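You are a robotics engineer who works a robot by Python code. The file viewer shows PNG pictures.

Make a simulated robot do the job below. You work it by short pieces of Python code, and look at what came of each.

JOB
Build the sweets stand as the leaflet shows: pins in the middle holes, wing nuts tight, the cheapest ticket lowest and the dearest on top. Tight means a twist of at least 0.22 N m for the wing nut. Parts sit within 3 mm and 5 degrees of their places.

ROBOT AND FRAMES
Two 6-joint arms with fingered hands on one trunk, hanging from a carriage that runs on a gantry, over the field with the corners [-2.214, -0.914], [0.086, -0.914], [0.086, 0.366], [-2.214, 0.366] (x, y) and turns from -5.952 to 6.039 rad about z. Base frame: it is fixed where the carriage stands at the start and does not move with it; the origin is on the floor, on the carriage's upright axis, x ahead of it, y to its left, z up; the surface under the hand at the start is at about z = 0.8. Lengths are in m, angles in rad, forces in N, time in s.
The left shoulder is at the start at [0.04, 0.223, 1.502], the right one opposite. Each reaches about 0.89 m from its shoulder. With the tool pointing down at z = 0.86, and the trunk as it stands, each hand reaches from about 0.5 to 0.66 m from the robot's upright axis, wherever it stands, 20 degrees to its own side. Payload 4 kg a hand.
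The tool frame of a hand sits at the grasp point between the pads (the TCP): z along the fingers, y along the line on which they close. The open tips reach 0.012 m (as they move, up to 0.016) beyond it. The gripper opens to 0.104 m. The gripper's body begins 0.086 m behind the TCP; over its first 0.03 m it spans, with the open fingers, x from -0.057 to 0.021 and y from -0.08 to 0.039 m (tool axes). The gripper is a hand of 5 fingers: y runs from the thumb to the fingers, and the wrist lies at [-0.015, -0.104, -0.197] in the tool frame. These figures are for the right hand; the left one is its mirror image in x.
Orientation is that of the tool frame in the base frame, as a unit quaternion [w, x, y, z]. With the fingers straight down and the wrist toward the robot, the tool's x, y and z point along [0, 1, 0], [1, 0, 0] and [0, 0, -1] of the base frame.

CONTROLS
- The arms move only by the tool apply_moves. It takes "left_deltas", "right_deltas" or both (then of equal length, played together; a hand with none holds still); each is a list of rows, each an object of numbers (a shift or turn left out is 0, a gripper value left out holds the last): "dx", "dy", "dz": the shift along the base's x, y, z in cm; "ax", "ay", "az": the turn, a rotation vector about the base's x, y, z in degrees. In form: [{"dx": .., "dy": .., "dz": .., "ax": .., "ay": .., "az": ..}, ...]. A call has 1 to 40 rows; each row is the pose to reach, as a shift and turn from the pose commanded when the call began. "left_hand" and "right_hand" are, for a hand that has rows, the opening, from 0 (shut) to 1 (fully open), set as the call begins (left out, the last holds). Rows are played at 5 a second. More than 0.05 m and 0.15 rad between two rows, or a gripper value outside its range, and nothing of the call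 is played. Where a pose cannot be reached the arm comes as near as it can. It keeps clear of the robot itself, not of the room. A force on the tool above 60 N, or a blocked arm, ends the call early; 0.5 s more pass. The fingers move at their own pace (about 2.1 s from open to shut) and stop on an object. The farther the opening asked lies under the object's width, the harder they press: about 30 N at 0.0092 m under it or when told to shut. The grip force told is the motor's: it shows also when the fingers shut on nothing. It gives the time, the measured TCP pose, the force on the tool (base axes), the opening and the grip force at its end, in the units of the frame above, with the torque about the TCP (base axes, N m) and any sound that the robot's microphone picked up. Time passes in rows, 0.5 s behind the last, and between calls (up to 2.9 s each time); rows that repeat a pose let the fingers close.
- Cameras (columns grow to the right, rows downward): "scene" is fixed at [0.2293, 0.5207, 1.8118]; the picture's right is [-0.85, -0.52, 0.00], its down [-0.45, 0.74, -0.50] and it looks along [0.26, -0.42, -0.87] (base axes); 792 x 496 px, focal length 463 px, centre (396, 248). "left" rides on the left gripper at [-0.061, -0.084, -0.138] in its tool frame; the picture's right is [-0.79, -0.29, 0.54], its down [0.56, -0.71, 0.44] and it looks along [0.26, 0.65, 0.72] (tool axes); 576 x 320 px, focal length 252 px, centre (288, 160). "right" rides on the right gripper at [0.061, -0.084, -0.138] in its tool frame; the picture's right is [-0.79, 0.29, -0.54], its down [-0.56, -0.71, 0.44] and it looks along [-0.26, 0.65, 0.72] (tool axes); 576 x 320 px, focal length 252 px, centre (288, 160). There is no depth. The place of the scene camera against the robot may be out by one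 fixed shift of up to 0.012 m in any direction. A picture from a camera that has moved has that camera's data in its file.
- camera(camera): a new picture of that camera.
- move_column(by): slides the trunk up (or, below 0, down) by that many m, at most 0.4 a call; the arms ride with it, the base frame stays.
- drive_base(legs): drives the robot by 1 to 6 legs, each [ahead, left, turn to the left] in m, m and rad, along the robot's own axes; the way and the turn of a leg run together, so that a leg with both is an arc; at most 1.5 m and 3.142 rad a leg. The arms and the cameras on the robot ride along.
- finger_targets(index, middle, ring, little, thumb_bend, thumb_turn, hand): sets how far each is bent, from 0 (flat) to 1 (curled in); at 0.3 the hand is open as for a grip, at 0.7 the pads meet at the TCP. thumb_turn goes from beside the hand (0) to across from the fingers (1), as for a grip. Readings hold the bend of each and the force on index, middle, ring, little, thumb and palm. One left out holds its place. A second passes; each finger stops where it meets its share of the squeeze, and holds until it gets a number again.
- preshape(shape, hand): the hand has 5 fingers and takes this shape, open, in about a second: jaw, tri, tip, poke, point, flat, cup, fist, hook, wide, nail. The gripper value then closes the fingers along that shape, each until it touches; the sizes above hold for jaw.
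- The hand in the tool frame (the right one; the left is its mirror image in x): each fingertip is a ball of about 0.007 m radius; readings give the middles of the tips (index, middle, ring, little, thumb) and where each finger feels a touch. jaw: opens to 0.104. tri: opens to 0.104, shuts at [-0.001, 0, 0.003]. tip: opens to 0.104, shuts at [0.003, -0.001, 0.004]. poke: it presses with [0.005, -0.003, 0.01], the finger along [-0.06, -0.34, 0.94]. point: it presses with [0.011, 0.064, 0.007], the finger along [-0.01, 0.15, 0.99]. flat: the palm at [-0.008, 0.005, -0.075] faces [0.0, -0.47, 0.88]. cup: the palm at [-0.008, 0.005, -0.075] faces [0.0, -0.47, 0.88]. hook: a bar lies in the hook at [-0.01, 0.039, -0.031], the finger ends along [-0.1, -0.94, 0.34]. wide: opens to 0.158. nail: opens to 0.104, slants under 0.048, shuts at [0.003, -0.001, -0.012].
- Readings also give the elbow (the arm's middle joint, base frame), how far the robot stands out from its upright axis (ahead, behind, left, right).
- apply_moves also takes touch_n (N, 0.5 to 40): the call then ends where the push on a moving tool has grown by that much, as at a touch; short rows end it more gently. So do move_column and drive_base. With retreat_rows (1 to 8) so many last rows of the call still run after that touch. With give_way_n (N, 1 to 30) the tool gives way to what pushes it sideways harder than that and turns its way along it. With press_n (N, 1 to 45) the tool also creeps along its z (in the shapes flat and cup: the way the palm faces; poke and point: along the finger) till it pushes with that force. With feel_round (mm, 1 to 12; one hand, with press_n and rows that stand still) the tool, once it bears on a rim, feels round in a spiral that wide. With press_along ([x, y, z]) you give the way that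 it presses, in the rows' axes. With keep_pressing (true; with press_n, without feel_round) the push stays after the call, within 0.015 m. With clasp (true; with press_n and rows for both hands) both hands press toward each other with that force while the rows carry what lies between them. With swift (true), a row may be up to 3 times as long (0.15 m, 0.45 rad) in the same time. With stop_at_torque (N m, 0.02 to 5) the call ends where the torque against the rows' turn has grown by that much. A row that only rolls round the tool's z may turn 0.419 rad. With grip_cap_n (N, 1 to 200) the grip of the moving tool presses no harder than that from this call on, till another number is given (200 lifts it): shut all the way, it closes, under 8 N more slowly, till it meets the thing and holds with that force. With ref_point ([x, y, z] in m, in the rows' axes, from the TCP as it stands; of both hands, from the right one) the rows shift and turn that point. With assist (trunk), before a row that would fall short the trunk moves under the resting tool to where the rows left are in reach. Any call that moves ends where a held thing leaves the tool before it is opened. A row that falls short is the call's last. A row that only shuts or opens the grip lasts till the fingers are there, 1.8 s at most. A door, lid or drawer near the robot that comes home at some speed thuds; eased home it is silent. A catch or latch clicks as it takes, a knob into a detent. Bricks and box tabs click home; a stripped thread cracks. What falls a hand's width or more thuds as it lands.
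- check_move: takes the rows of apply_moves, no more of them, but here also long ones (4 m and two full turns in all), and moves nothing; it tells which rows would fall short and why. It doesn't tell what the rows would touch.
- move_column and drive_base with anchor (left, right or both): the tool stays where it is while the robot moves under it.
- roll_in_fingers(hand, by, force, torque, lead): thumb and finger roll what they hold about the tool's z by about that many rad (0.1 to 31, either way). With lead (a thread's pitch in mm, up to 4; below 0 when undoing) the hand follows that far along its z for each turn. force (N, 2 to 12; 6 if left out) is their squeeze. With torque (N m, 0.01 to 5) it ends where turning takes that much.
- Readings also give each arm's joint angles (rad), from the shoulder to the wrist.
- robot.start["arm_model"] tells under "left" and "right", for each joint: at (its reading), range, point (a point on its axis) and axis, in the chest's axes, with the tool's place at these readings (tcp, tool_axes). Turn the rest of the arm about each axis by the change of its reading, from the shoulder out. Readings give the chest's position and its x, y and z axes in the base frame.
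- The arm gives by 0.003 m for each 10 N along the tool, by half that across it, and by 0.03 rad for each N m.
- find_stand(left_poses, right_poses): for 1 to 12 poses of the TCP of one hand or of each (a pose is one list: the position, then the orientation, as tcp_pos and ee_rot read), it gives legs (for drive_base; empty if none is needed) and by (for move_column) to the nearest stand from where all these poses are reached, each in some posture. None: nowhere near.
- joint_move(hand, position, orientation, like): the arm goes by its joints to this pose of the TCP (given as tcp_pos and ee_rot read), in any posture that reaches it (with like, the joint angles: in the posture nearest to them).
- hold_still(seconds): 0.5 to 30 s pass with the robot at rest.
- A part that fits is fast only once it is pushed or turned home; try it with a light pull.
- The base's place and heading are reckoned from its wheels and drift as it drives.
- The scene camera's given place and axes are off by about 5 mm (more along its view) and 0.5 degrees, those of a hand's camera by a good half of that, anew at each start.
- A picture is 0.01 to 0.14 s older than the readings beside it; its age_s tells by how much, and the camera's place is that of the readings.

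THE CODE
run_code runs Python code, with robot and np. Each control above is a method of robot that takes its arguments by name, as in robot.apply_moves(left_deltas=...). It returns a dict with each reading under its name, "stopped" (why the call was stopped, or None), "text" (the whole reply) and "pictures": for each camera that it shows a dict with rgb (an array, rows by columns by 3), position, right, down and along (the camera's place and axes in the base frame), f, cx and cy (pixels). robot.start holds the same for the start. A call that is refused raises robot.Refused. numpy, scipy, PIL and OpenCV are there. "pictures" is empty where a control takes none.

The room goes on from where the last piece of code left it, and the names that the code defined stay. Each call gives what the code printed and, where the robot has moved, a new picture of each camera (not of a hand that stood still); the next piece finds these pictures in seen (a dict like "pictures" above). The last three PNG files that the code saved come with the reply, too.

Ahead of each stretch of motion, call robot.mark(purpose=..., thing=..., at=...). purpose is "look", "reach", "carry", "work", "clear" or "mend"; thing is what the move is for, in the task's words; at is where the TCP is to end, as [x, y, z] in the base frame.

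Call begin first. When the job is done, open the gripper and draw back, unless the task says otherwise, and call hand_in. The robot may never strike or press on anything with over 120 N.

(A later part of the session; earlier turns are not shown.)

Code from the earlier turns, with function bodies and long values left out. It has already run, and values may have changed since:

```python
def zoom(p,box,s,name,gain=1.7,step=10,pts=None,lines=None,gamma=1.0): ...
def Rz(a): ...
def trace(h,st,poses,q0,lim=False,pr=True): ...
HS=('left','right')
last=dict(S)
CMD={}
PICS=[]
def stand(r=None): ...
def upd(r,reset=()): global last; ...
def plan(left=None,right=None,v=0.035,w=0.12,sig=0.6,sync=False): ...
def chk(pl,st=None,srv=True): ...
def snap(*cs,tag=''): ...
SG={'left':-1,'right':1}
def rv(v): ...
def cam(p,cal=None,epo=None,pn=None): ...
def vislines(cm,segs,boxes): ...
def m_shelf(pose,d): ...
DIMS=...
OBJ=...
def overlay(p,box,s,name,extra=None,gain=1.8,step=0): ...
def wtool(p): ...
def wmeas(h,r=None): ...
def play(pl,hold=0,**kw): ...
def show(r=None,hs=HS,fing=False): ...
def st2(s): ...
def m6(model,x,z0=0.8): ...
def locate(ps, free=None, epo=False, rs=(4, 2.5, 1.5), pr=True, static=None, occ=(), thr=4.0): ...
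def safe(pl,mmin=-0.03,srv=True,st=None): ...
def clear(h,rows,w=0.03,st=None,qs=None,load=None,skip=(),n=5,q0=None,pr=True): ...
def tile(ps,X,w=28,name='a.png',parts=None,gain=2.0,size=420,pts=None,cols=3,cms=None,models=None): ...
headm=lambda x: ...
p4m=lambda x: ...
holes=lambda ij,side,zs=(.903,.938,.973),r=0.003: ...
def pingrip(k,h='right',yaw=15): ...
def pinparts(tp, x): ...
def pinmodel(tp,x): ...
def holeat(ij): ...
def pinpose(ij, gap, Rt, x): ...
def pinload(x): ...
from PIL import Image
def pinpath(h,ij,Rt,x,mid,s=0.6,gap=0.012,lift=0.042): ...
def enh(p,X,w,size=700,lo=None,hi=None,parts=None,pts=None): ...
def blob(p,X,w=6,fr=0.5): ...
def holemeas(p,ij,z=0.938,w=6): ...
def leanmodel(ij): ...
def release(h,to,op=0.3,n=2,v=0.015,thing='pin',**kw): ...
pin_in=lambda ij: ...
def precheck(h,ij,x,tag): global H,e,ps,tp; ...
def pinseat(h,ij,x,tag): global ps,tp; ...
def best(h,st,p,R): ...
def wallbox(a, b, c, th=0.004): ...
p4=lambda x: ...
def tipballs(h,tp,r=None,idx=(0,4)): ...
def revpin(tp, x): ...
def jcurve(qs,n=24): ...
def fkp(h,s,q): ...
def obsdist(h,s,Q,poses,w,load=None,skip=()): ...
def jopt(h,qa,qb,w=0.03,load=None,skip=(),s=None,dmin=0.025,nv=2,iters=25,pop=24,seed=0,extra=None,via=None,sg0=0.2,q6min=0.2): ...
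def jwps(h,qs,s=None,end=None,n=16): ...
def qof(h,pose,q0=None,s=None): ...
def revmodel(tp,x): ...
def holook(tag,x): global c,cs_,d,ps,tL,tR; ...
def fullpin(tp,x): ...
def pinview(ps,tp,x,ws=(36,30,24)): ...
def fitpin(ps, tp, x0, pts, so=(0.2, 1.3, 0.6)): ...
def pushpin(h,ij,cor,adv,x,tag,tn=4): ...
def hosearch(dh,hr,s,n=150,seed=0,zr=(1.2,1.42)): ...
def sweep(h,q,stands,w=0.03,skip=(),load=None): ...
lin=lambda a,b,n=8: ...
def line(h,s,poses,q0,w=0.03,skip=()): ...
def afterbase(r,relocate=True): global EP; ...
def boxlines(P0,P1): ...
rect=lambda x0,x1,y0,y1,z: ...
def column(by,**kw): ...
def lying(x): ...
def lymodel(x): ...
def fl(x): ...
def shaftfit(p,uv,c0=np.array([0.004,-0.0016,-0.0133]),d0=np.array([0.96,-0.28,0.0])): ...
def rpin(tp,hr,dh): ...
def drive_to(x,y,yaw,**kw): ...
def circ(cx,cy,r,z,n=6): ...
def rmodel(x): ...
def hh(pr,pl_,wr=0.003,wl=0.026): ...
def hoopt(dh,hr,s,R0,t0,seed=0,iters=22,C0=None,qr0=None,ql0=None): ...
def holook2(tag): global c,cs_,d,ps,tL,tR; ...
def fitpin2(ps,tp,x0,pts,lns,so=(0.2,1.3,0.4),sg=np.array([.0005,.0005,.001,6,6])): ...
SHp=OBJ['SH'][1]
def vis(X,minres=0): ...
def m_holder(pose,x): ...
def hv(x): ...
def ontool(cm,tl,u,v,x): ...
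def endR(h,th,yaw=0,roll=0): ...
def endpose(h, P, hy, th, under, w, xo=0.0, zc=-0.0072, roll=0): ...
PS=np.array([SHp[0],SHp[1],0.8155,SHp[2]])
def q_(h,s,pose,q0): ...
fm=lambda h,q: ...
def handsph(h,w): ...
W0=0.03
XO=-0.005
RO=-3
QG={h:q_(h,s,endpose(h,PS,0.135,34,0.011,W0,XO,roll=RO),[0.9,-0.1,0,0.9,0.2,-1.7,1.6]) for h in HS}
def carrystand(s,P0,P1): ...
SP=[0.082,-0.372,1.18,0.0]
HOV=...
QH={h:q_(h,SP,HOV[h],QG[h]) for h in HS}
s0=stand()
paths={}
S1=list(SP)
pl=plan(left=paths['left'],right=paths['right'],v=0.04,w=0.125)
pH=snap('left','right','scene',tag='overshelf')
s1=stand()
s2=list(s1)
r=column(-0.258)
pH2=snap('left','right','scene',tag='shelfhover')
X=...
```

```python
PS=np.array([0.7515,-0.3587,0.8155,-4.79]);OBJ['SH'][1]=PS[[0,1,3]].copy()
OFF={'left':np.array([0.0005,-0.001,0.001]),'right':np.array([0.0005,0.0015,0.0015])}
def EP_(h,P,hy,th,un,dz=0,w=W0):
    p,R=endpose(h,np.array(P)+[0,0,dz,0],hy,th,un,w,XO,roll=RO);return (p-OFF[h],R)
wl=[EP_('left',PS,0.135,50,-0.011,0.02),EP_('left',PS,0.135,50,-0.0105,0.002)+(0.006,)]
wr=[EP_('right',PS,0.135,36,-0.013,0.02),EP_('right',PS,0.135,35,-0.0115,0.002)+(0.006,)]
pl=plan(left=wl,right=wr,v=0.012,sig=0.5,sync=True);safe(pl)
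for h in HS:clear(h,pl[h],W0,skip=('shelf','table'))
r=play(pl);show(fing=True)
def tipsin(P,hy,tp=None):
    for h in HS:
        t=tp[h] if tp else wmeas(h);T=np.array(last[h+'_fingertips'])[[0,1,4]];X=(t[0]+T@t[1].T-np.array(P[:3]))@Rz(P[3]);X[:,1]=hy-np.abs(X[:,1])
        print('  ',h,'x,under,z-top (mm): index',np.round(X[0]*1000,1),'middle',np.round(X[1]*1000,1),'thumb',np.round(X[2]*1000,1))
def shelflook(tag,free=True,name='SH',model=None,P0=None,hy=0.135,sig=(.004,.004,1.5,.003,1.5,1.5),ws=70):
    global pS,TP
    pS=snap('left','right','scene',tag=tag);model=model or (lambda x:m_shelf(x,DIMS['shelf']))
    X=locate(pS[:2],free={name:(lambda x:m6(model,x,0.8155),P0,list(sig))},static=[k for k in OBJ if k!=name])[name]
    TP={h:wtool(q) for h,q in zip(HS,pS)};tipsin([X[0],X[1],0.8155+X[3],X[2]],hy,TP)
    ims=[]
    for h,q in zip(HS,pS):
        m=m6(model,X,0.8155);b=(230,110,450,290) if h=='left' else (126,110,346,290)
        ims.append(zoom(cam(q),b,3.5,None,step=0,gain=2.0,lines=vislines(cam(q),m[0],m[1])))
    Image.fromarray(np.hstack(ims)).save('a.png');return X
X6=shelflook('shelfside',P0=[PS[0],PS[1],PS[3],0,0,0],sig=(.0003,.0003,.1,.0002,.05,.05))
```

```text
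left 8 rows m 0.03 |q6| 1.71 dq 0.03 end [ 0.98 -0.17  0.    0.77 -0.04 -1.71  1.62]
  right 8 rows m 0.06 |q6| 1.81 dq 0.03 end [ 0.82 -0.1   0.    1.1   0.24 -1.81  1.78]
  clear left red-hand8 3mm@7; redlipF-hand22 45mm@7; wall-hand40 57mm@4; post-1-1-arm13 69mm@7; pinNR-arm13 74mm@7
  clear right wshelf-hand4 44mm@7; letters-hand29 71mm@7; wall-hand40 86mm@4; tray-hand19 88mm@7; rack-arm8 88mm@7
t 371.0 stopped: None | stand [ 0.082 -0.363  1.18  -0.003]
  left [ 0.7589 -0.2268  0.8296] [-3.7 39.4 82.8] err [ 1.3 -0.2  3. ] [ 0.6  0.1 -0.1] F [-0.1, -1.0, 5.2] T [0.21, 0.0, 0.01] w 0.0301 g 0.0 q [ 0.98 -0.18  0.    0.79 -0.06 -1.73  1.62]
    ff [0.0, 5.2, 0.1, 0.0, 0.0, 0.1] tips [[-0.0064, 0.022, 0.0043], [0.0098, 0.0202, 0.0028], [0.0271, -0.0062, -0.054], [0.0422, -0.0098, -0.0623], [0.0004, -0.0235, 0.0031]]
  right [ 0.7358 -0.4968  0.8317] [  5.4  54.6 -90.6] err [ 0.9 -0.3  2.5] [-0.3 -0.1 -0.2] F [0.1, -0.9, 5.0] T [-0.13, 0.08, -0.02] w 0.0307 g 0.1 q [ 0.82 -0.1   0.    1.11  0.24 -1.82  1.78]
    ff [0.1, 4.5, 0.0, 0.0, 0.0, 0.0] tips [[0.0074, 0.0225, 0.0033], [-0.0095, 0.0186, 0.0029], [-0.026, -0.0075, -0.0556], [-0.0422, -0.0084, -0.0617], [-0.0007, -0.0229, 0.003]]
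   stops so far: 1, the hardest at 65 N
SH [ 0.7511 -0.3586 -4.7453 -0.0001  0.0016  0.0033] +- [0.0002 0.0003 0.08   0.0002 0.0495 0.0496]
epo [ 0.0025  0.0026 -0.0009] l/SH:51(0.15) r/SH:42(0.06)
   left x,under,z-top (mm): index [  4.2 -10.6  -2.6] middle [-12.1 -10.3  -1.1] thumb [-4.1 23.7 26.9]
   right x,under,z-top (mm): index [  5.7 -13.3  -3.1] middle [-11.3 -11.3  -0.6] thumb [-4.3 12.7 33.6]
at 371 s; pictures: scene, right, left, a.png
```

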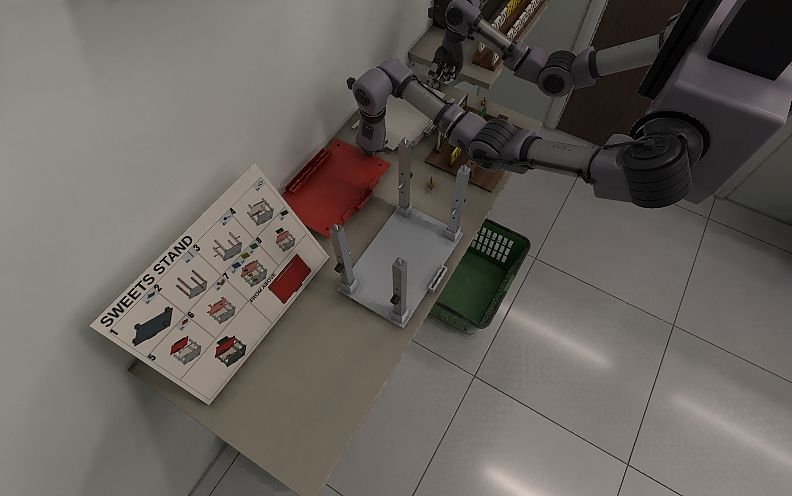

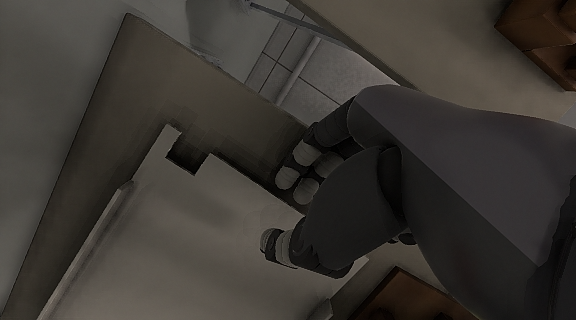

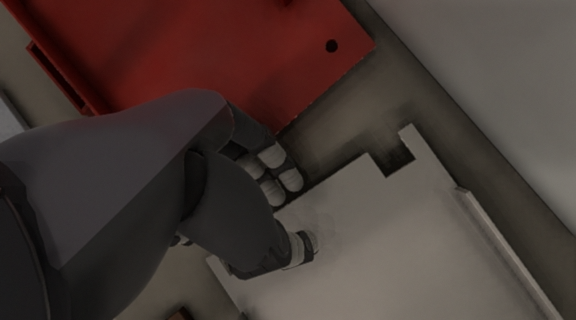

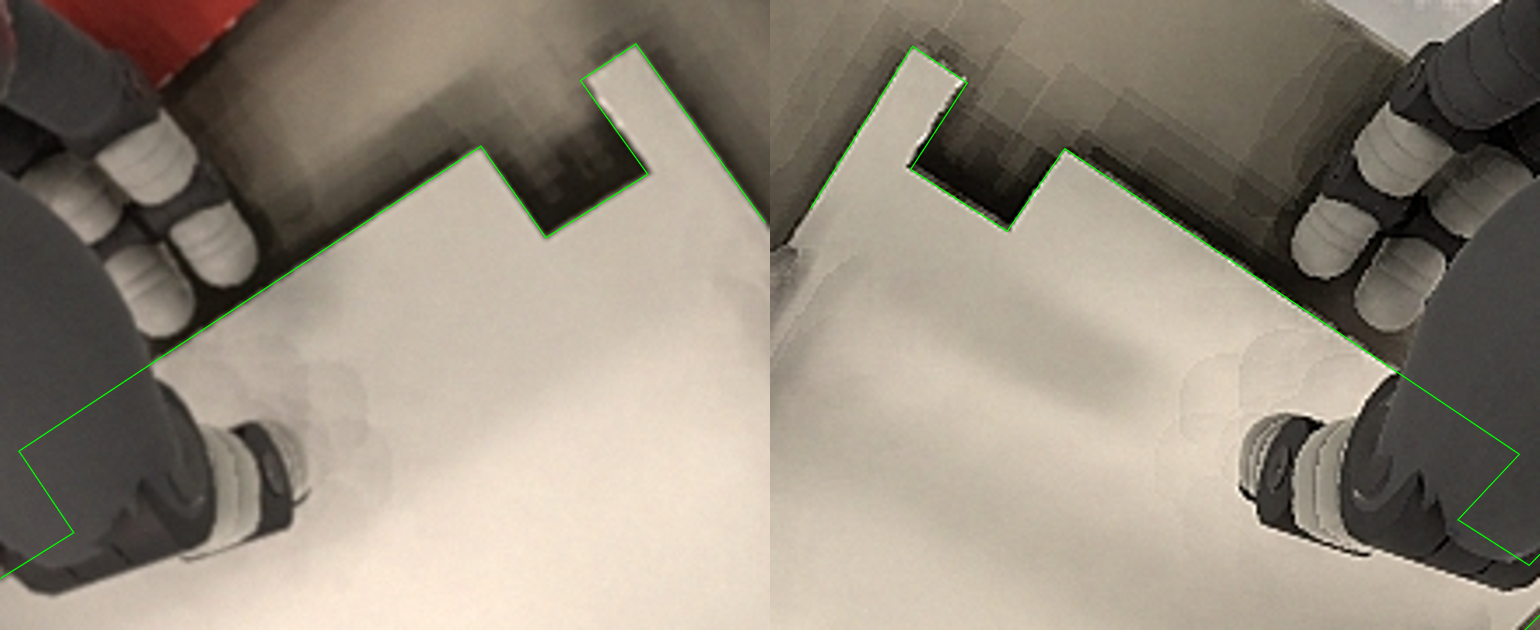

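```python
import inspect
for k in last:
    if k not in ('pictures','text'):
        print(k, last[k])
print(last['text'])
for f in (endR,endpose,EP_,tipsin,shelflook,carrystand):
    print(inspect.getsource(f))
print(OFF,W0,XO,RO)
```

```text
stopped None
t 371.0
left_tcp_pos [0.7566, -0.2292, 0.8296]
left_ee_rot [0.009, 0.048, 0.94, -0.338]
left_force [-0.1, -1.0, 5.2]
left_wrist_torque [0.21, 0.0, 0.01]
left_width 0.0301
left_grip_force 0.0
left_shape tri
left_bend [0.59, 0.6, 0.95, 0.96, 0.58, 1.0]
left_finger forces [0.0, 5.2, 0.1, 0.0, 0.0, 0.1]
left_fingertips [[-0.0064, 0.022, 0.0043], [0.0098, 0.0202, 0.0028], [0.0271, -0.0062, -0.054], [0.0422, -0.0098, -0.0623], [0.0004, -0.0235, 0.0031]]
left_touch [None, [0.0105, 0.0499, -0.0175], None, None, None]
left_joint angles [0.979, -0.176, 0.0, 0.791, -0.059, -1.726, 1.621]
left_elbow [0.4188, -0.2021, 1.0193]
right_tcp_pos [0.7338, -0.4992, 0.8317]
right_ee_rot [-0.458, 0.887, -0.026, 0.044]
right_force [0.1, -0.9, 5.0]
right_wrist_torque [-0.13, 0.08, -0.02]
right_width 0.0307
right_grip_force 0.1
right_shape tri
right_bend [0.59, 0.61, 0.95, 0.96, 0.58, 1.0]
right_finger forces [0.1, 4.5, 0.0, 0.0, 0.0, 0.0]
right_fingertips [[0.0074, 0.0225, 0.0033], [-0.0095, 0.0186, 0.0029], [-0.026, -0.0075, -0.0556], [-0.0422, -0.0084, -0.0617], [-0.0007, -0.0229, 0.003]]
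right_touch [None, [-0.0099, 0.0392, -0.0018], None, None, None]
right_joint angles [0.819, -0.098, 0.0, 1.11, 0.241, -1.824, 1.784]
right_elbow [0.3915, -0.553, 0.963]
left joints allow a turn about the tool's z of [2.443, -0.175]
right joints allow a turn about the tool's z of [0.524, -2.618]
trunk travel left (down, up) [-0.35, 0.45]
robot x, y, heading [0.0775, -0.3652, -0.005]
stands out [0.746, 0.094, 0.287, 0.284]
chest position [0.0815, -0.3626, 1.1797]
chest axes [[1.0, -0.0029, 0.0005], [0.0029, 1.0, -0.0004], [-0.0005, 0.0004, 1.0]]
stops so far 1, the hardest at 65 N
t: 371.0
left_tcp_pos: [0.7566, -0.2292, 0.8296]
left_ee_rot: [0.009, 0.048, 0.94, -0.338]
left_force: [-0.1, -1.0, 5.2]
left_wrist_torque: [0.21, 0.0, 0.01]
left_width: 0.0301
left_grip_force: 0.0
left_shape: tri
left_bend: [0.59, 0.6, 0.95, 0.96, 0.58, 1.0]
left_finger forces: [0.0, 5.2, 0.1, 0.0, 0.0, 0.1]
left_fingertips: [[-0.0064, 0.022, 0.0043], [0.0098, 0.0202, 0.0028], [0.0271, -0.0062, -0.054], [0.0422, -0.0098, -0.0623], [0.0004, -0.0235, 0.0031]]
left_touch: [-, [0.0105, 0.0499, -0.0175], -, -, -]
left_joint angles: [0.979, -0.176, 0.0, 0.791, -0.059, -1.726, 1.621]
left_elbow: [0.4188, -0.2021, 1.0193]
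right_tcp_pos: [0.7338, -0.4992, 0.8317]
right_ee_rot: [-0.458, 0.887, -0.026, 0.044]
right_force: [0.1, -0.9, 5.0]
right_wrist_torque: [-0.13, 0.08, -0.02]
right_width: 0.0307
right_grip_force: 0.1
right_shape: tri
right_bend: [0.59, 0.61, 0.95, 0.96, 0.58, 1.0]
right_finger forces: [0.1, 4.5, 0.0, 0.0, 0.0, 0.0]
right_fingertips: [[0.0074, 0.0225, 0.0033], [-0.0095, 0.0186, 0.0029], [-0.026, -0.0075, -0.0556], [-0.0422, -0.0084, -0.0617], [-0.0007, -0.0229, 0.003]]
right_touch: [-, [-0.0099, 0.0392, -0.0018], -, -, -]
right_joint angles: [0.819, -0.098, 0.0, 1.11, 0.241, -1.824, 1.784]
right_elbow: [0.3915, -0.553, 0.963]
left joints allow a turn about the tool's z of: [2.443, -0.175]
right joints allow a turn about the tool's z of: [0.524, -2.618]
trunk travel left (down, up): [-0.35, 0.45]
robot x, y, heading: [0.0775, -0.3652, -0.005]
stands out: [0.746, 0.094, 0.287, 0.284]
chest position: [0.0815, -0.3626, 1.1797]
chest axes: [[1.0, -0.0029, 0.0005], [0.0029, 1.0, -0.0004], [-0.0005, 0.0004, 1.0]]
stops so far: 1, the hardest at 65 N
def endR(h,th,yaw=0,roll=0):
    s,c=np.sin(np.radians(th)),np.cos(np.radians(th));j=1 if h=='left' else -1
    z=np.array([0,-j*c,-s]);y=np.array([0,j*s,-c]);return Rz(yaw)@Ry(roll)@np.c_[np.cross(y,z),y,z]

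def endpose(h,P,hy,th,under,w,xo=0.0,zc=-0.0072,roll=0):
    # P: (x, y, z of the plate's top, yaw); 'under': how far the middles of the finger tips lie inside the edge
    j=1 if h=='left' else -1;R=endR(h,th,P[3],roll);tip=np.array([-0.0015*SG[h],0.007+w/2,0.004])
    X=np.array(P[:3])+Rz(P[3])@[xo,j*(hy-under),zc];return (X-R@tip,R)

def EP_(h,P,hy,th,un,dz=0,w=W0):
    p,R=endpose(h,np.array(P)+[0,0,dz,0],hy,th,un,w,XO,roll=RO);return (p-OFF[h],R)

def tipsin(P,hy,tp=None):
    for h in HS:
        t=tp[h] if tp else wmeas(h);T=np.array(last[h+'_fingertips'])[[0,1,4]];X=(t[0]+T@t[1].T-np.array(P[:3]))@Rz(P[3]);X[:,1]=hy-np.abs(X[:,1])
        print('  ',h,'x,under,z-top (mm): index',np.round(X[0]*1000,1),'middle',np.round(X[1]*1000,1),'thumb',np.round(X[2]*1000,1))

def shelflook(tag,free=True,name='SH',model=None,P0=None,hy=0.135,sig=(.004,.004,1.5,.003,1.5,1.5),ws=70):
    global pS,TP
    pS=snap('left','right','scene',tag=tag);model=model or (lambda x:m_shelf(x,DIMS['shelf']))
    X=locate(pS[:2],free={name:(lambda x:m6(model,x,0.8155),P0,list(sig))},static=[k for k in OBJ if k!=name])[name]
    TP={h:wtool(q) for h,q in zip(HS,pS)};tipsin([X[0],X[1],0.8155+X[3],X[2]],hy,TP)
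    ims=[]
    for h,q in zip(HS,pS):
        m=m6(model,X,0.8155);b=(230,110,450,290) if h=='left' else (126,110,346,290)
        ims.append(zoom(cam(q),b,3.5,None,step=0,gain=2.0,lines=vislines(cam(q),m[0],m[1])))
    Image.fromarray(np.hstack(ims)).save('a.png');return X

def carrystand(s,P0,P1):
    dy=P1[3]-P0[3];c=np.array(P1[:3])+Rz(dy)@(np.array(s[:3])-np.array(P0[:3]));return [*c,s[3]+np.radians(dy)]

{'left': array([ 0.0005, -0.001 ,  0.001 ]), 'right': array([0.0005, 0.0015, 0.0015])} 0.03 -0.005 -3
at 371 s; pictures: none, as the robot has not moved
```

```python
for h in HS:
    p,R=wmeas(h)
    t=np.array(last[h+'_touch'][1]);print(h,'touch world',np.round(p+R@t,4),'tips',np.round(p+np.array(last[h+'_fingertips'])@R.T,4))
    print(' cmd',np.round(CMD[h][0],4),'meas',np.round(p,4),np.round(np.degrees(rv(R@CMD[h][1].T)),2))
tipsin(PS,0.135)
X=shelflook('sh_c',P0=[PS[0],PS[1],PS[3],0,0,0])
print(X)
Image.fromarray(np.vstack([np.hstack([pS[0]['rgb'],pS[1]['rgb']])])).resize((1728,480)).save('b.png')
```

```text
left touch world [ 0.7536 -0.1765  0.8109] tips [[ 0.7673 -0.2132  0.8126]
 [ 0.7511 -0.2123  0.8141]
 [ 0.7322 -0.1949  0.8739]
 [ 0.717  -0.1911  0.8818]
 [ 0.7562 -0.2468  0.8421]]
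Traceback (most recent call last):
  File "code181", line 5, in <module>
    print(' cmd',np.round(CMD[h][0],4),'meas',np.round(p,4),np.round(np.degrees(rv(R@CMD[h][1].T)),2))
                                                                                ~~^^^^^^^^^^^^^^^
  File "code24", line 6, in rv
    t=np.linalg.norm(v);return np.eye(3) if t<1e-12 else rod(v/t,t)
                                                         ~~~^^^^^^^
  File "code8", line 11, in rod
    K=np.array([[0,-a[2],a[1]],[a[2],0,-a[0]],[-a[1],a[0],0]]);return np.eye(3)+np.sin(t)*K+(1-np.cos(t))*K@K
ValueError: setting an array element with a sequence. The requested array has an inhomogeneous shape after 2 dimensions. The detected shape was (3, 3) + inhomogeneous part.
at 371 s; pictures: none, as the robot has not moved
```

```python
from scipy.spatial.transform import Rotation as Rot_
def rdiff(Ra,Rb): return np.degrees(Rot_.from_matrix(Ra@Rb.T).as_rotvec())
for h in HS:
    p,R=wmeas(h)
    t=np.array(last[h+'_touch'][1]);print(h,'touch world',np.round(p+R@t,4))
    print(' cmd',np.round(CMD[h][0],4),'meas',np.round(p,4),np.round(rdiff(R,CMD[h][1]),2))
tipsin(PS,0.135)
X=shelflook('sh_c',P0=[PS[0],PS[1],PS[3],0,0,0])
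print(X)
for h in HS:
    p,R=TP[h];t=np.array(last[h+'_touch'][1]);print(h,'touch by cam',np.round(p+R@t,4))
Image.fromarray(np.vstack([np.hstack([pS[0]['rgb'],pS[1]['rgb']])])).resize((1728,480)).save('b.png')
print(OBJ['T'])
```

```text
left touch world [ 0.7536 -0.1765  0.8109]
 cmd [ 0.7576 -0.2266  0.8266] meas [ 0.7589 -0.2268  0.8296] [ 0.58  0.12 -0.07]
right touch world [ 0.7256 -0.5201  0.8002]
 cmd [ 0.735  -0.4965  0.8292] meas [ 0.7358 -0.4968  0.8317] [-0.25 -0.09 -0.25]
   left x,under,z-top (mm): index [  3.6 -11.3  -2.9] middle [-12.7 -10.9  -1.4] thumb [-4.7 23.1 26.6]
   right x,under,z-top (mm): index [  4.4 -14.2  -3.6] middle [-12.7 -12.2  -1.2] thumb [-5.6 11.8 33.1]
SH [ 0.7502 -0.3575 -4.6324 -0.0015  0.2731 -0.4624] +- [0.0003 0.0003 0.1277 0.0012 0.342  0.6221]
epo [ 0.0025  0.0026 -0.0009] l/SH:49(0.12) l/T:8(0.29) r/SH:42(0.08)
   left x,under,z-top (mm): index [  4.2 -10.8  -1.1] middle [-12.1 -10.4   0.4] thumb [-4.2 23.5 28.4]
   right x,under,z-top (mm): index [  5.5 -13.7  -2. ] middle [-11.5 -11.7   0.5] thumb [-4.4 12.3 34.7]
[ 0.7502 -0.3575 -4.6324 -0.0015  0.2731 -0.4624]
left touch by cam [ 0.7525 -0.1758  0.8112]
right touch by cam [ 0.7259 -0.5186  0.8004]
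['top', array([ 0.7785, -0.0323,  0.0538]), 0, 1000000]
at 371 s; pictures: a.png, b.png
```

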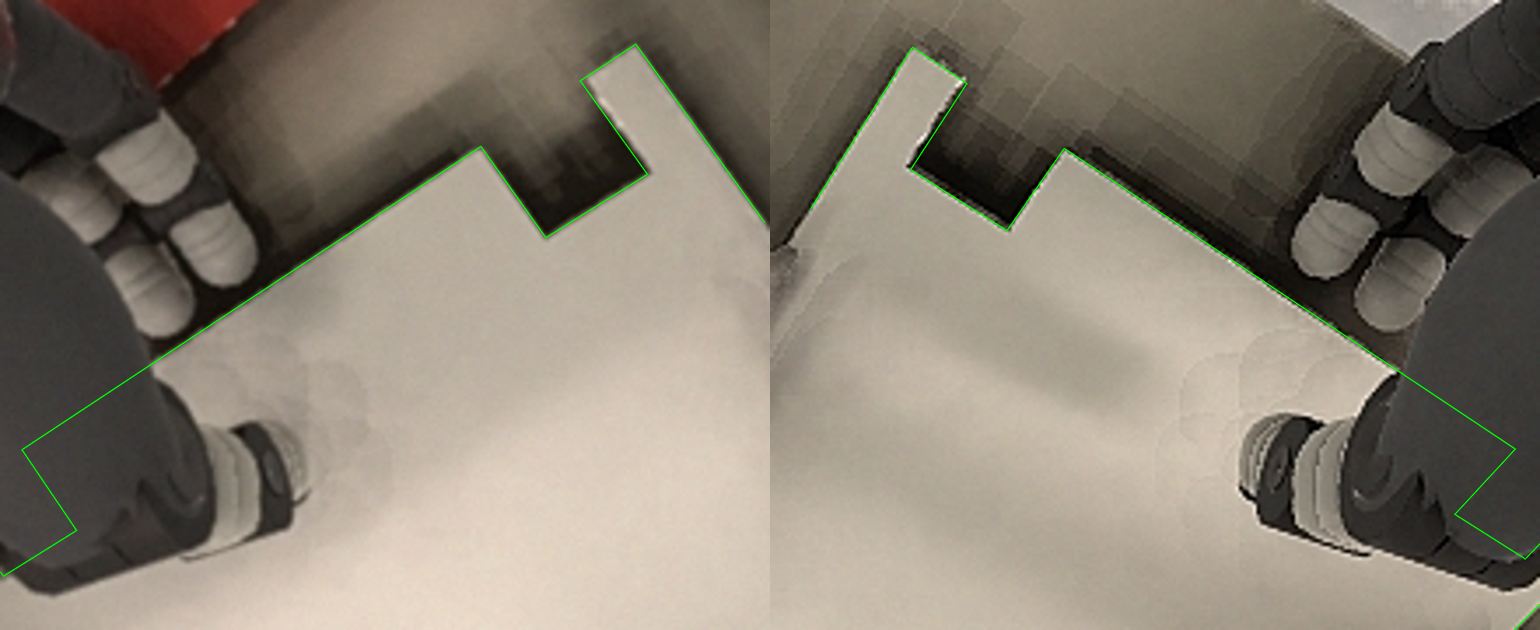

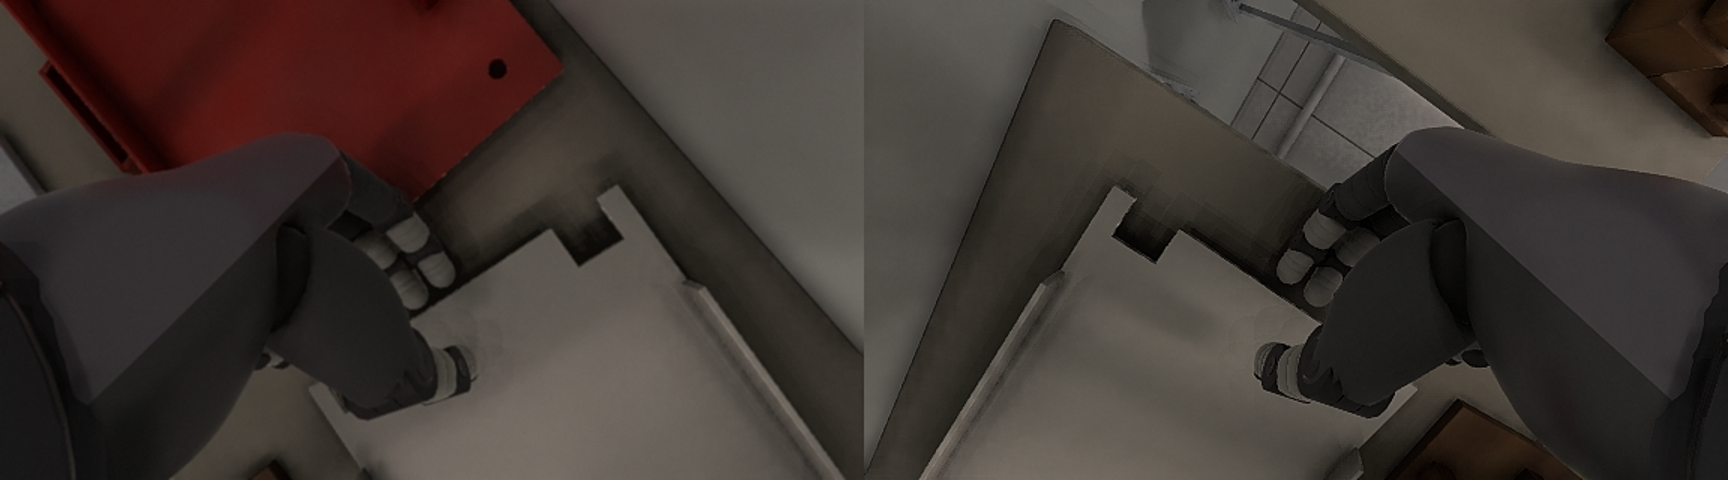

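```python
from scipy.optimize import least_squares as lsq
FP=dict(m=np.array([0.025,-0.062]),L=np.array([0.038,0.026,0.018]),k=0.467)
def chain(ty,tz,FP=FP):
    def f(x):
        a=np.array([x[0],x[0]-x[1],x[0]-x[1]*(1+FP['k'])]);P=FP['m']+np.r_[[[0,0]],np.cumsum(FP['L'][:,None]*np.c_[np.sin(a),np.cos(a)],0)];return P,a
    s=lsq(lambda x:f(x)[0][-1]-[ty,tz],[0.7,0.9]);return f(s.x)
for i in (246,247,249,250,255,256,244,240,228,229):
    p=PICS[i];r=p['r'];h=p['cam'] if p['cam']!='scene' else None
    if h:print(i,h,r[h+'_shape'],r[h+'_width'],r[h+'_bend'],r[h+'_fingertips'][:2])
def fover(i,box=(126,60,346,290)):
    p=PICS[i];h=p['cam'];r=p['r'];tp,R=wtool(p);c=cam(p);L=[];pts=[]
    for t in r[h+'_fingertips'][:2]:
        P,a=chain(t[1],t[2]);X=[tp+R@[t[0],y,z] for y,z in P];L+=list(zip(X[:-1],X[1:]));pts+=X
    if h=='left':box=(576-box[2],box[1],576-box[0],box[3])
    return zoom(c,box,3.5,None,step=0,gain=2.2,lines=L,pts=pts)
op=[i for i,p in enumerate(PICS) if p['cam']=='right' and p['r']['right_width']>0.07 and p['r'].get('right_shape') in('tri','jaw')]
print([(i,PICS[i]['r']['right_width'],PICS[i]['r']['right_shape']) for i in op])
Image.fromarray(np.hstack([fover(256,(150,40,400,290)),fover(op[-1],(150,40,400,290))])).save('a.png')
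for w in (0.002,0.03,0.05,0.06,0.07,0.08,0.09,0.104):print(w,np.round(np.degrees(chain(0.007+w/2,0.0035)[1]),1))
```

```text
246 left tri 0.0309 [0.59, 0.58, 0.95, 0.96, 0.58, 1.0] [[-0.0064, 0.022, 0.0043], [0.0102, 0.0221, 0.0044]]
247 right tri 0.031 [0.59, 0.58, 0.95, 0.96, 0.58, 1.0] [[0.0074, 0.0225, 0.0033], [-0.0099, 0.0222, 0.0038]]
249 left tri 0.0309 [0.59, 0.58, 0.95, 0.96, 0.58, 1.0] [[-0.0064, 0.022, 0.0043], [0.0102, 0.0221, 0.0044]]
250 right tri 0.031 [0.59, 0.58, 0.95, 0.96, 0.58, 1.0] [[0.0074, 0.0225, 0.0033], [-0.0099, 0.0222, 0.0038]]
255 left tri 0.0301 [0.59, 0.6, 0.95, 0.96, 0.58, 1.0] [[-0.0064, 0.022, 0.0043], [0.0098, 0.0202, 0.0028]]
256 right tri 0.0307 [0.59, 0.61, 0.95, 0.96, 0.58, 1.0] [[0.0074, 0.0225, 0.0033], [-0.0095, 0.0186, 0.0029]]
244 left tri 0.0329 [0.58, 0.58, 0.95, 0.96, 0.57, 1.0] [[-0.0074, 0.0229, 0.004], [0.0097, 0.0231, 0.0041]]
228 left tri 0.0089 [0.69, 0.67, 1.0, 1.0, 0.66, 1.0] [[-0.0059, 0.0094, 0.0043], [0.0095, 0.0108, 0.0045]]
229 right nail 0.0259 [0.71, 0.93, 0.95, 0.96, 0.5, 1.0] [[0.0081, 0.0193, -0.012], [-0.0097, -0.0035, -0.0479]]
[(1, 0.1038, 'jaw'), (5, 0.1038, 'jaw'), (7, 0.1036, 'jaw'), (10, 0.1036, 'jaw'), (12, 0.1036, 'jaw'), (15, 0.1036, 'jaw'), (38, 0.0959, 'jaw'), (128, 0.0962, 'tri')]
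0.002 [ 21.  -34.9 -61.1]
0.03 [ 35.6 -24.5 -52.6]
0.05 [ 43.9 -15.6 -43.4]
0.06 [ 47.3 -10.8 -37.9]
0.07 [ 50.1  -5.8 -32. ]
0.08 [ 52.3  -0.7 -25.5]
0.09 [ 53.7   4.5 -18.4]
0.104 [54.2 12.2 -7.4]
at 371 s; pictures: a.png
```

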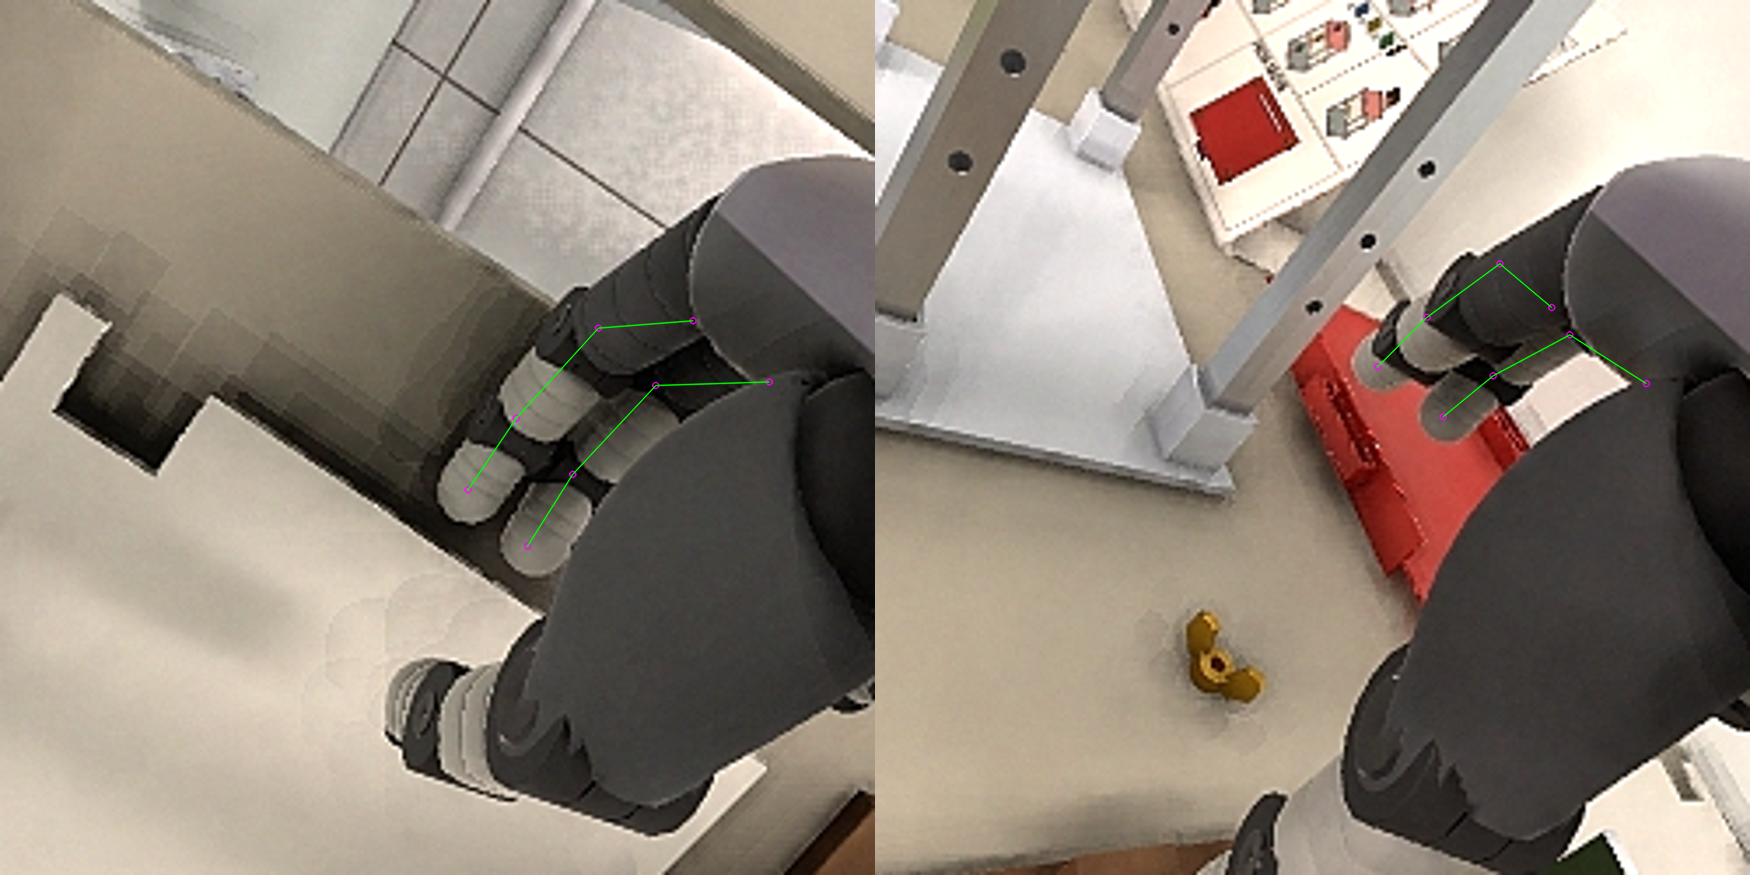

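```python
PS=np.array([0.7505,-0.3578,0.8145,-4.68])
def EQ(h,P,hy,th,un,w,zt,roll=0,xo=-0.005):
    p,R=endpose(h,P,hy,th,un,w,xo,zc=zt-P[2],roll=roll);return (p-OFF[h],R)
def fclear(h,pose,w,redy=-0.177,redz=0.8135):
    p,R=pose;p=p+OFF[h];P,a=chain(0.007+w/2,0.004);S=np.vstack([np.linspace(P[i],P[i+1],12) for i in range(3)]);rr=np.r_[np.full(12,.0105),np.linspace(.0105,.0088,12),np.linspace(.0088,.007,12)]
    o=[9,9]
    for x in(0.009,-0.01):
        X=p+np.c_[np.full(36,x*SG[h]),S]@R.T;o[0]=min(o[0],(X[:,2]-rr-0.8007).min())
        o[1]=min(o[1],(np.hypot(np.maximum(redy-X[:,1],0),np.maximum(X[:,2]-redz,0))-rr).min())
    return np.round(np.array(o)*1000,1)
print('now',fclear('left',(wmeas('left')[0]-OFF['left'],wmeas('left')[1]),0.027),fclear('right',(wmeas('right')[0]-OFF['right'],wmeas('right')[1]),0.024))
TH0={'left':50,'right':35};TH=40;WO=0.088
rowsA={h:[] for h in HS}
for k in range(1,10):
    u=min(k/6,1);w=min(WO,0.03+0.05*(0.2*k+0.1));zt=[0,.819,.821,.821,.820,.818,.815,.8115,.809,.8082][k]
    for h in HS:rowsA[h].append(EQ(h,PS,0.135,TH0[h]+(TH-TH0[h])*u,-0.0105,w,zt,roll=-3*(1-u)))
    print(k,round(w,3),[fclear(h,rowsA[h][-1],w) for h in HS],[fclear(h,rowsA[h][-1],min(WO,w+0.01)) for h in HS])
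safe(rowsA)
for h in HS:
    for a in [(40,-0.005,0.088,0.808),(38,0.003,0.06,0.815),(36,0.011,0.002,0.826),(36,0.011,0.002,0.84)]:
        P=EQ(h,PS,0.135,*a);print(h,a,np.round(trace(h,stand(),[P]*3,last[h+'_joint angles'],pr=False)[-1],2),fclear(h,P,a[2]),np.round(P[0],4))
```

```text
now [ 2.8 -3.4] [ -1.9 319.7]
1 0.045 [array([10.1,  4.3]), array([  6.2, 317.8])] [array([7.6, 1.9]), array([  3.8, 320.6])]
2 0.055 [array([13. ,  7.7]), array([ 10.2, 317.8])] [array([9.6, 5.2]), array([  7.9, 320.7])]
3 0.065 [array([13.1,  9.5]), array([ 12.3, 317.8])] [array([9.5, 6.9]), array([  9.1, 320.8])]
4 0.075 [array([12.2, 10.5]), array([ 12.2, 317.8])] [array([8.5, 8. ]), array([  8.2, 320.8])]
5 0.085 [array([10.2, 10.9]), array([ 10.2, 317.7])] [array([ 9.1, 10.2]), array([  9.1, 318.7])]
6 0.088 [array([7.3, 8.8]), array([  7.3, 317.7])] [array([7.3, 8.8]), array([  7.3, 317.7])]
7 0.088 [array([3.8, 6.1]), array([  3.8, 317.7])] [array([3.8, 6.1]), array([  3.8, 317.7])]
8 0.088 [array([1.3, 4.2]), array([  1.3, 317.7])] [array([1.3, 4.2]), array([  1.3, 317.7])]
9 0.088 [array([0.5, 3.6]), array([  0.5, 317.7])] [array([0.5, 3.6]), array([  0.5, 317.7])]
  left 9 rows m 0.03 |q6| 1.76 dq 0.05 end [ 1.04 -0.13  0.    0.74  0.17 -1.77  1.64]
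  right 9 rows m 0.03 |q6| 1.85 dq 0.03 end [ 0.9  -0.17  0.    1.01  0.12 -1.87  1.82]
left (40, -0.005, 0.088, 0.808) [ 1.04 -0.14  0.    0.74  0.16 -1.77  1.64] [0.3 7. ] [ 0.7555 -0.2466  0.8486]
left (38, 0.003, 0.06, 0.815) [ 1.04 -0.12  0.    0.73  0.21 -1.76  1.64] [5.8 5. ] [ 0.7557 -0.2445  0.8456]
left (36, 0.011, 0.002, 0.826) [ 1.04 -0.09  0.    0.69  0.26 -1.73  1.61] [8.1 4.3] [ 0.7565 -0.2344  0.8338]
left (36, 0.011, 0.002, 0.84) [ 1.05 -0.09  0.    0.73  0.26 -1.77  1.62] [22.1 13.7] [ 0.7565 -0.2344  0.8478]
right (40, -0.005, 0.088, 0.808) [ 0.9  -0.18  0.    1.    0.11 -1.86  1.83] [  0.3 312.2] [ 0.7375 -0.4689  0.8481]
right (38, 0.003, 0.06, 0.815) [ 0.89 -0.16  0.    1.01  0.16 -1.85  1.82] [  5.8 304.3] [ 0.7373 -0.471   0.8451]
right (36, 0.011, 0.002, 0.826) [ 0.87 -0.13  0.    1.01  0.22 -1.83  1.81] [  8.1 296.5] [ 0.7365 -0.4811  0.8333]
right (36, 0.011, 0.002, 0.84) [ 0.88 -0.13  0.    1.04  0.22 -1.87  1.82] [ 22.1 297.4] [ 0.7365 -0.4811  0.8473]
at 371 s; pictures: scene
```

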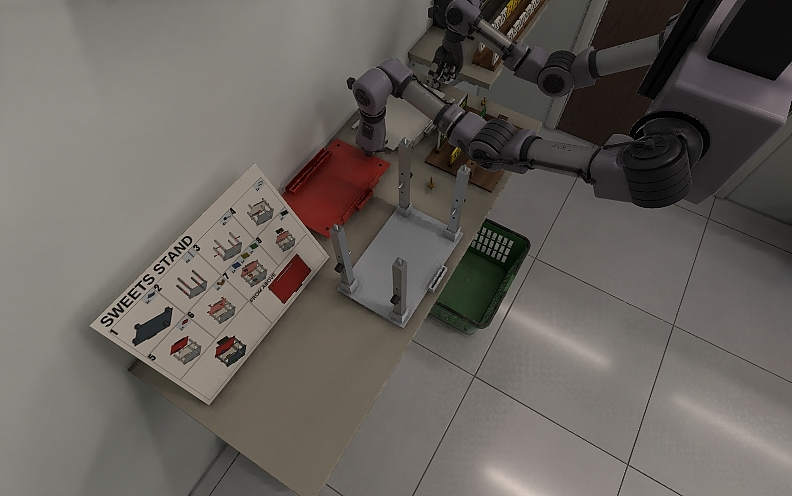

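```python
THE={'left':40,'right':36}
rowsA={h:[] for h in HS}
for k in range(1,10):
    u=min(k/6,1);w=min(WO,0.03+0.05*(0.2*k+0.1));zt=[0,.818,.820,.820,.819,.817,.814,.811,.8085,.8075][k]
    for h in HS:rowsA[h].append(EQ(h,PS,0.135,TH0[h]+(THE[h]-TH0[h])*u,-0.0105,w,zt,roll=-3*(1-u)))
safe(rowsA)
robot.mark(purpose='reach',thing='shelf',at=list(rowsA['right'][-1][0]))
play(rowsA,hold=1,left_hand=0.84,right_hand=0.84,grip_cap_n=14);show(fing=True)
print([last[h+'_touch'] for h in HS])
X=shelflook('sh_d',P0=[PS[0],PS[1],PS[3],-0.001,0,0])
```

```text
left 9 rows m 0.03 |q6| 1.76 dq 0.05 end [ 1.04 -0.13  0.    0.73  0.17 -1.77  1.64]
  right 9 rows m 0.06 |q6| 1.85 dq 0.03 end [ 0.89 -0.14  0.    1.04  0.21 -1.87  1.82]
t 373.5 stopped: None | stand [ 0.081 -0.362  1.18  -0.003]
  left [ 0.756  -0.2421  0.8491] [ 0.2 49.7 85.7] err [ 0. -1.  1.] [0.3 0.1 0.3] F [0.5, 1.0, 2.2] T [0.09, -0.02, 0.01] w 0.0873 g 0.1 q [ 1.03 -0.14  0.    0.76  0.16 -1.78  1.65]
    ff [1.8, 0.1, 0.0, 0.0, 0.0, 0.0] tips [[-0.0098, 0.0502, 0.0045], [0.0098, 0.0506, 0.0034], [0.0271, -0.0062, -0.054], [0.0422, -0.0098, -0.0623], [-0.0003, -0.0514, 0.003]]
  right [ 0.7362 -0.4753  0.8511] [  0.2  53.8 -94.2] err [-0.7  2.1  1.5] [-0.2 -0.1  0.3] F [-0.2, -0.5, 0.1] T [-0.04, -0.02, -0.01] w 0.0875 g 0.1 q [ 0.88 -0.14  0.    1.06  0.21 -1.88  1.82]
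    ff [0.4, 0.1, 0.0, 0.1, 0.0, 0.0] tips [[0.0108, 0.0496, 0.0044], [-0.0092, 0.0504, 0.004], [-0.026, -0.0075, -0.0556], [-0.0422, -0.0084, -0.0617], [-0.0004, -0.0517, 0.0036]]
   stops so far: 1, the hardest at 65 N
[[[-0.0056, 0.0554, 0.0099], None, None, None, None], [[0.0061, 0.056, 0.0103], None, None, None, None]]
SH [ 0.7503 -0.3586 -4.6437 -0.001   0.0052 -0.4877] +- [0.0004 0.0005 0.1132 0.0014 0.3721 0.8268]
epo [ 0.0025  0.0026 -0.0009] l/SH:48(0.10) r/SH:43(0.07)
   left x,under,z-top (mm): index [  5.3 -10.4  -6.1] middle [-14.3 -11.4  -5.7] thumb [-3.8 54.1 72.4]
   right x,under,z-top (mm): index [ 6.6 -6.9 -6. ] middle [-13.4  -7.8  -6.4] thumb [-5.  52.3 76.2]
at 374 s; pictures: scene, right, left, a.png
```

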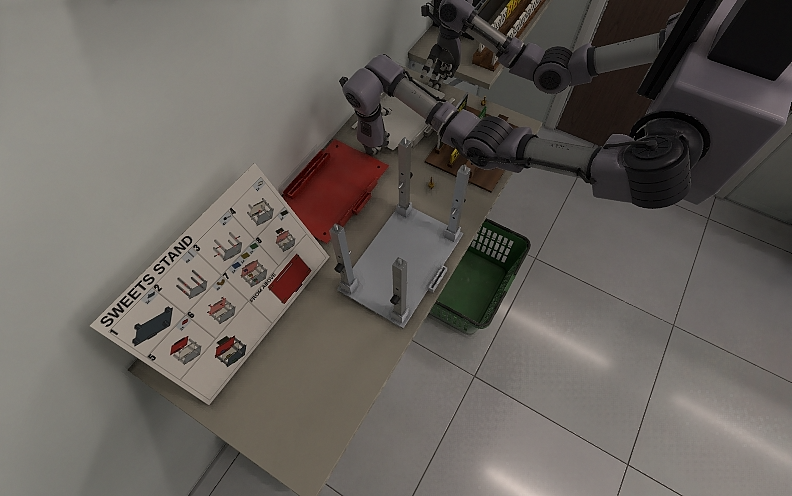

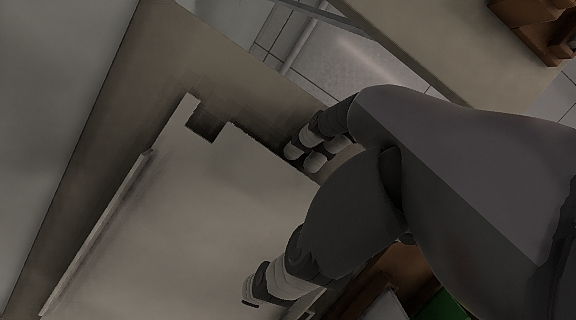

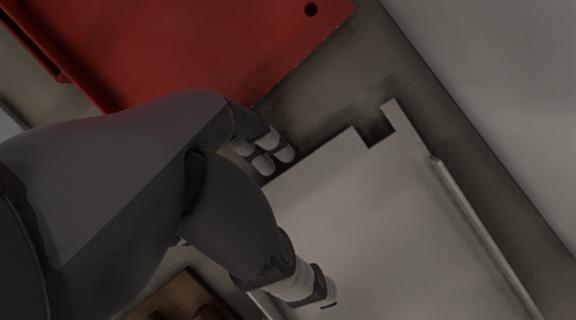

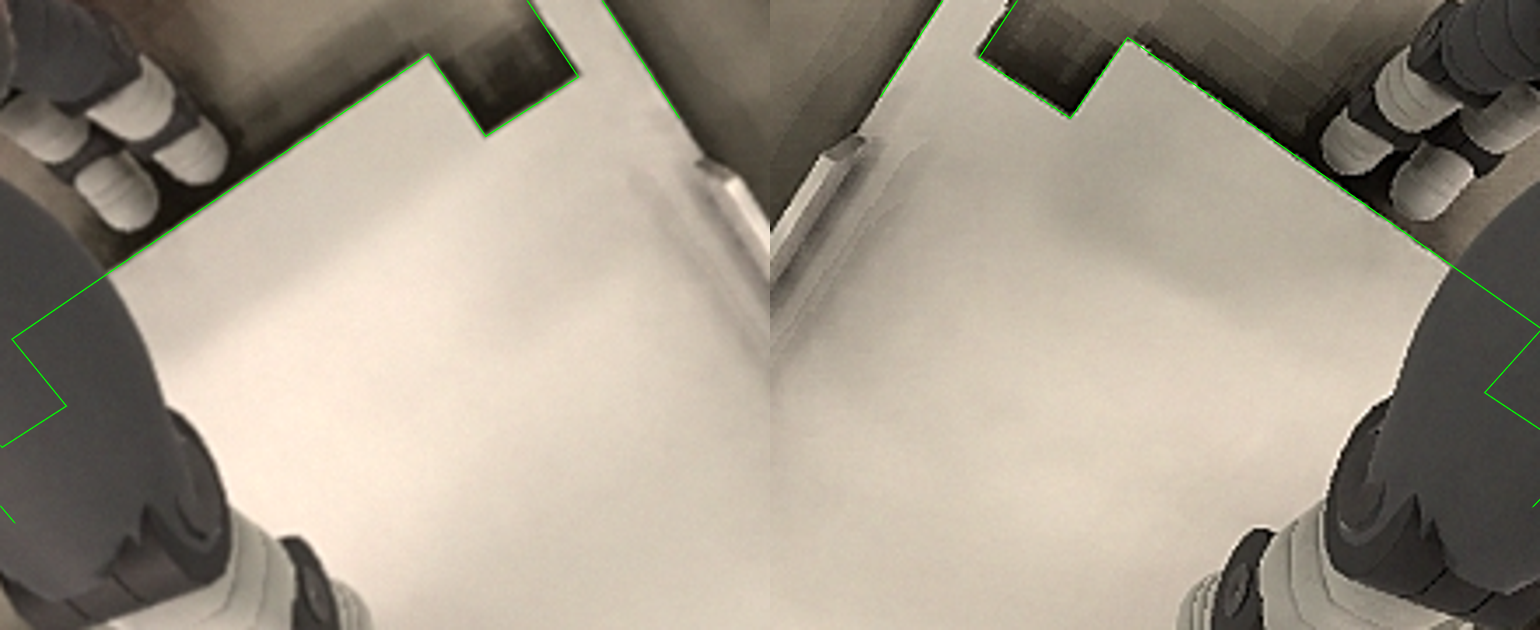

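```python
PS=np.array([0.7503,-0.3586,0.8145,-4.65])
ey=Rz(PS[3])@[0,1,0];ex=Rz(PS[3])@[1,0,0]
pl=plan(left=[(CMD['left'][0]-0.0095*ey-0.0005*ex,CMD['left'][1])],right=[(CMD['right'][0]+0.006*ey-0.001*ex-[0,0,0.0005],CMD['right'][1])],v=0.003,sync=True)
safe(pl)
play(pl,hold=1);show(fing=True)
print([last[h+'_touch'] for h in HS])
X=shelflook('sh_e',P0=[PS[0],PS[1],PS[3],-0.001,0,0])
```

```text
left 6 rows m 0.06 |q6| 1.77 dq 0.03 end [ 1.04 -0.14  0.    0.74  0.16 -1.77  1.65]
  right 6 rows m 0.05 |q6| 1.86 dq 0.02 end [ 0.89 -0.15  0.    1.04  0.21 -1.86  1.83]
t 375.4 stopped: None | stand [ 0.081 -0.362  1.18  -0.003]
  left [ 0.7565 -0.2493  0.8504] [ 0.1 49.4 85.6] err [1.8 1.2 2.3] [0.6 0.  0.2] F [0.4, 3.5, 2.9] T [0.22, -0.07, 0.06] w 0.0883 g 0.1 q [ 1.03 -0.15  0.    0.76  0.14 -1.78  1.66]
    ff [6.3, 0.8, 0.0, 0.1, 0.0, 0.0] tips [[-0.0104, 0.0518, 0.0038], [0.0097, 0.0525, 0.0048], [0.0271, -0.0062, -0.054], [0.0422, -0.0098, -0.0623], [-0.0003, -0.0514, 0.003]]
  right [ 0.7363 -0.4699  0.8517] [  0.1  53.8 -94.4] err [-0.   1.4  2.6] [-0.2 -0.1  0.2] F [0.5, -2.1, -0.1] T [-0.08, 0.02, -0.03] w 0.0876 g 0.1 q [ 0.88 -0.15  0.    1.05  0.2  -1.88  1.83]
    ff [2.3, 1.1, 0.0, 0.0, 0.0, 0.0] tips [[0.0101, 0.0517, 0.0039], [-0.0097, 0.0516, 0.004], [-0.026, -0.0075, -0.0556], [-0.0422, -0.0084, -0.0617], [-0.0004, -0.0517, 0.0036]]
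   stops so far: 1, the hardest at 65 N
[[[-0.0076, 0.0539, 0.0091], [0.01, 0.0462, 0.0044], None, None, None], [[0.0092, 0.0496, 0.0068], [-0.0096, 0.0453, 0.0048], None, None, None]]
SH [ 0.7505 -0.3584 -4.7103 -0.0019  0.1139 -0.7048] +- [0.0004 0.0005 0.1074 0.0015 0.3707 0.9062]
epo [ 0.0025  0.0026 -0.0009] l/SH:47(0.14) r/SH:45(0.09)
   left x,under,z-top (mm): index [ 7.  -3.9 -5.7] middle [-13.1  -3.6  -6.8] thumb [-2.8 62.6 73.3]
   right x,under,z-top (mm): index [ 5.4 -3.3 -6.6] middle [-14.4  -3.2  -6.6] thumb [-5.4 57.6 77. ]
at 375 s; pictures: scene, right, left, a.png
```

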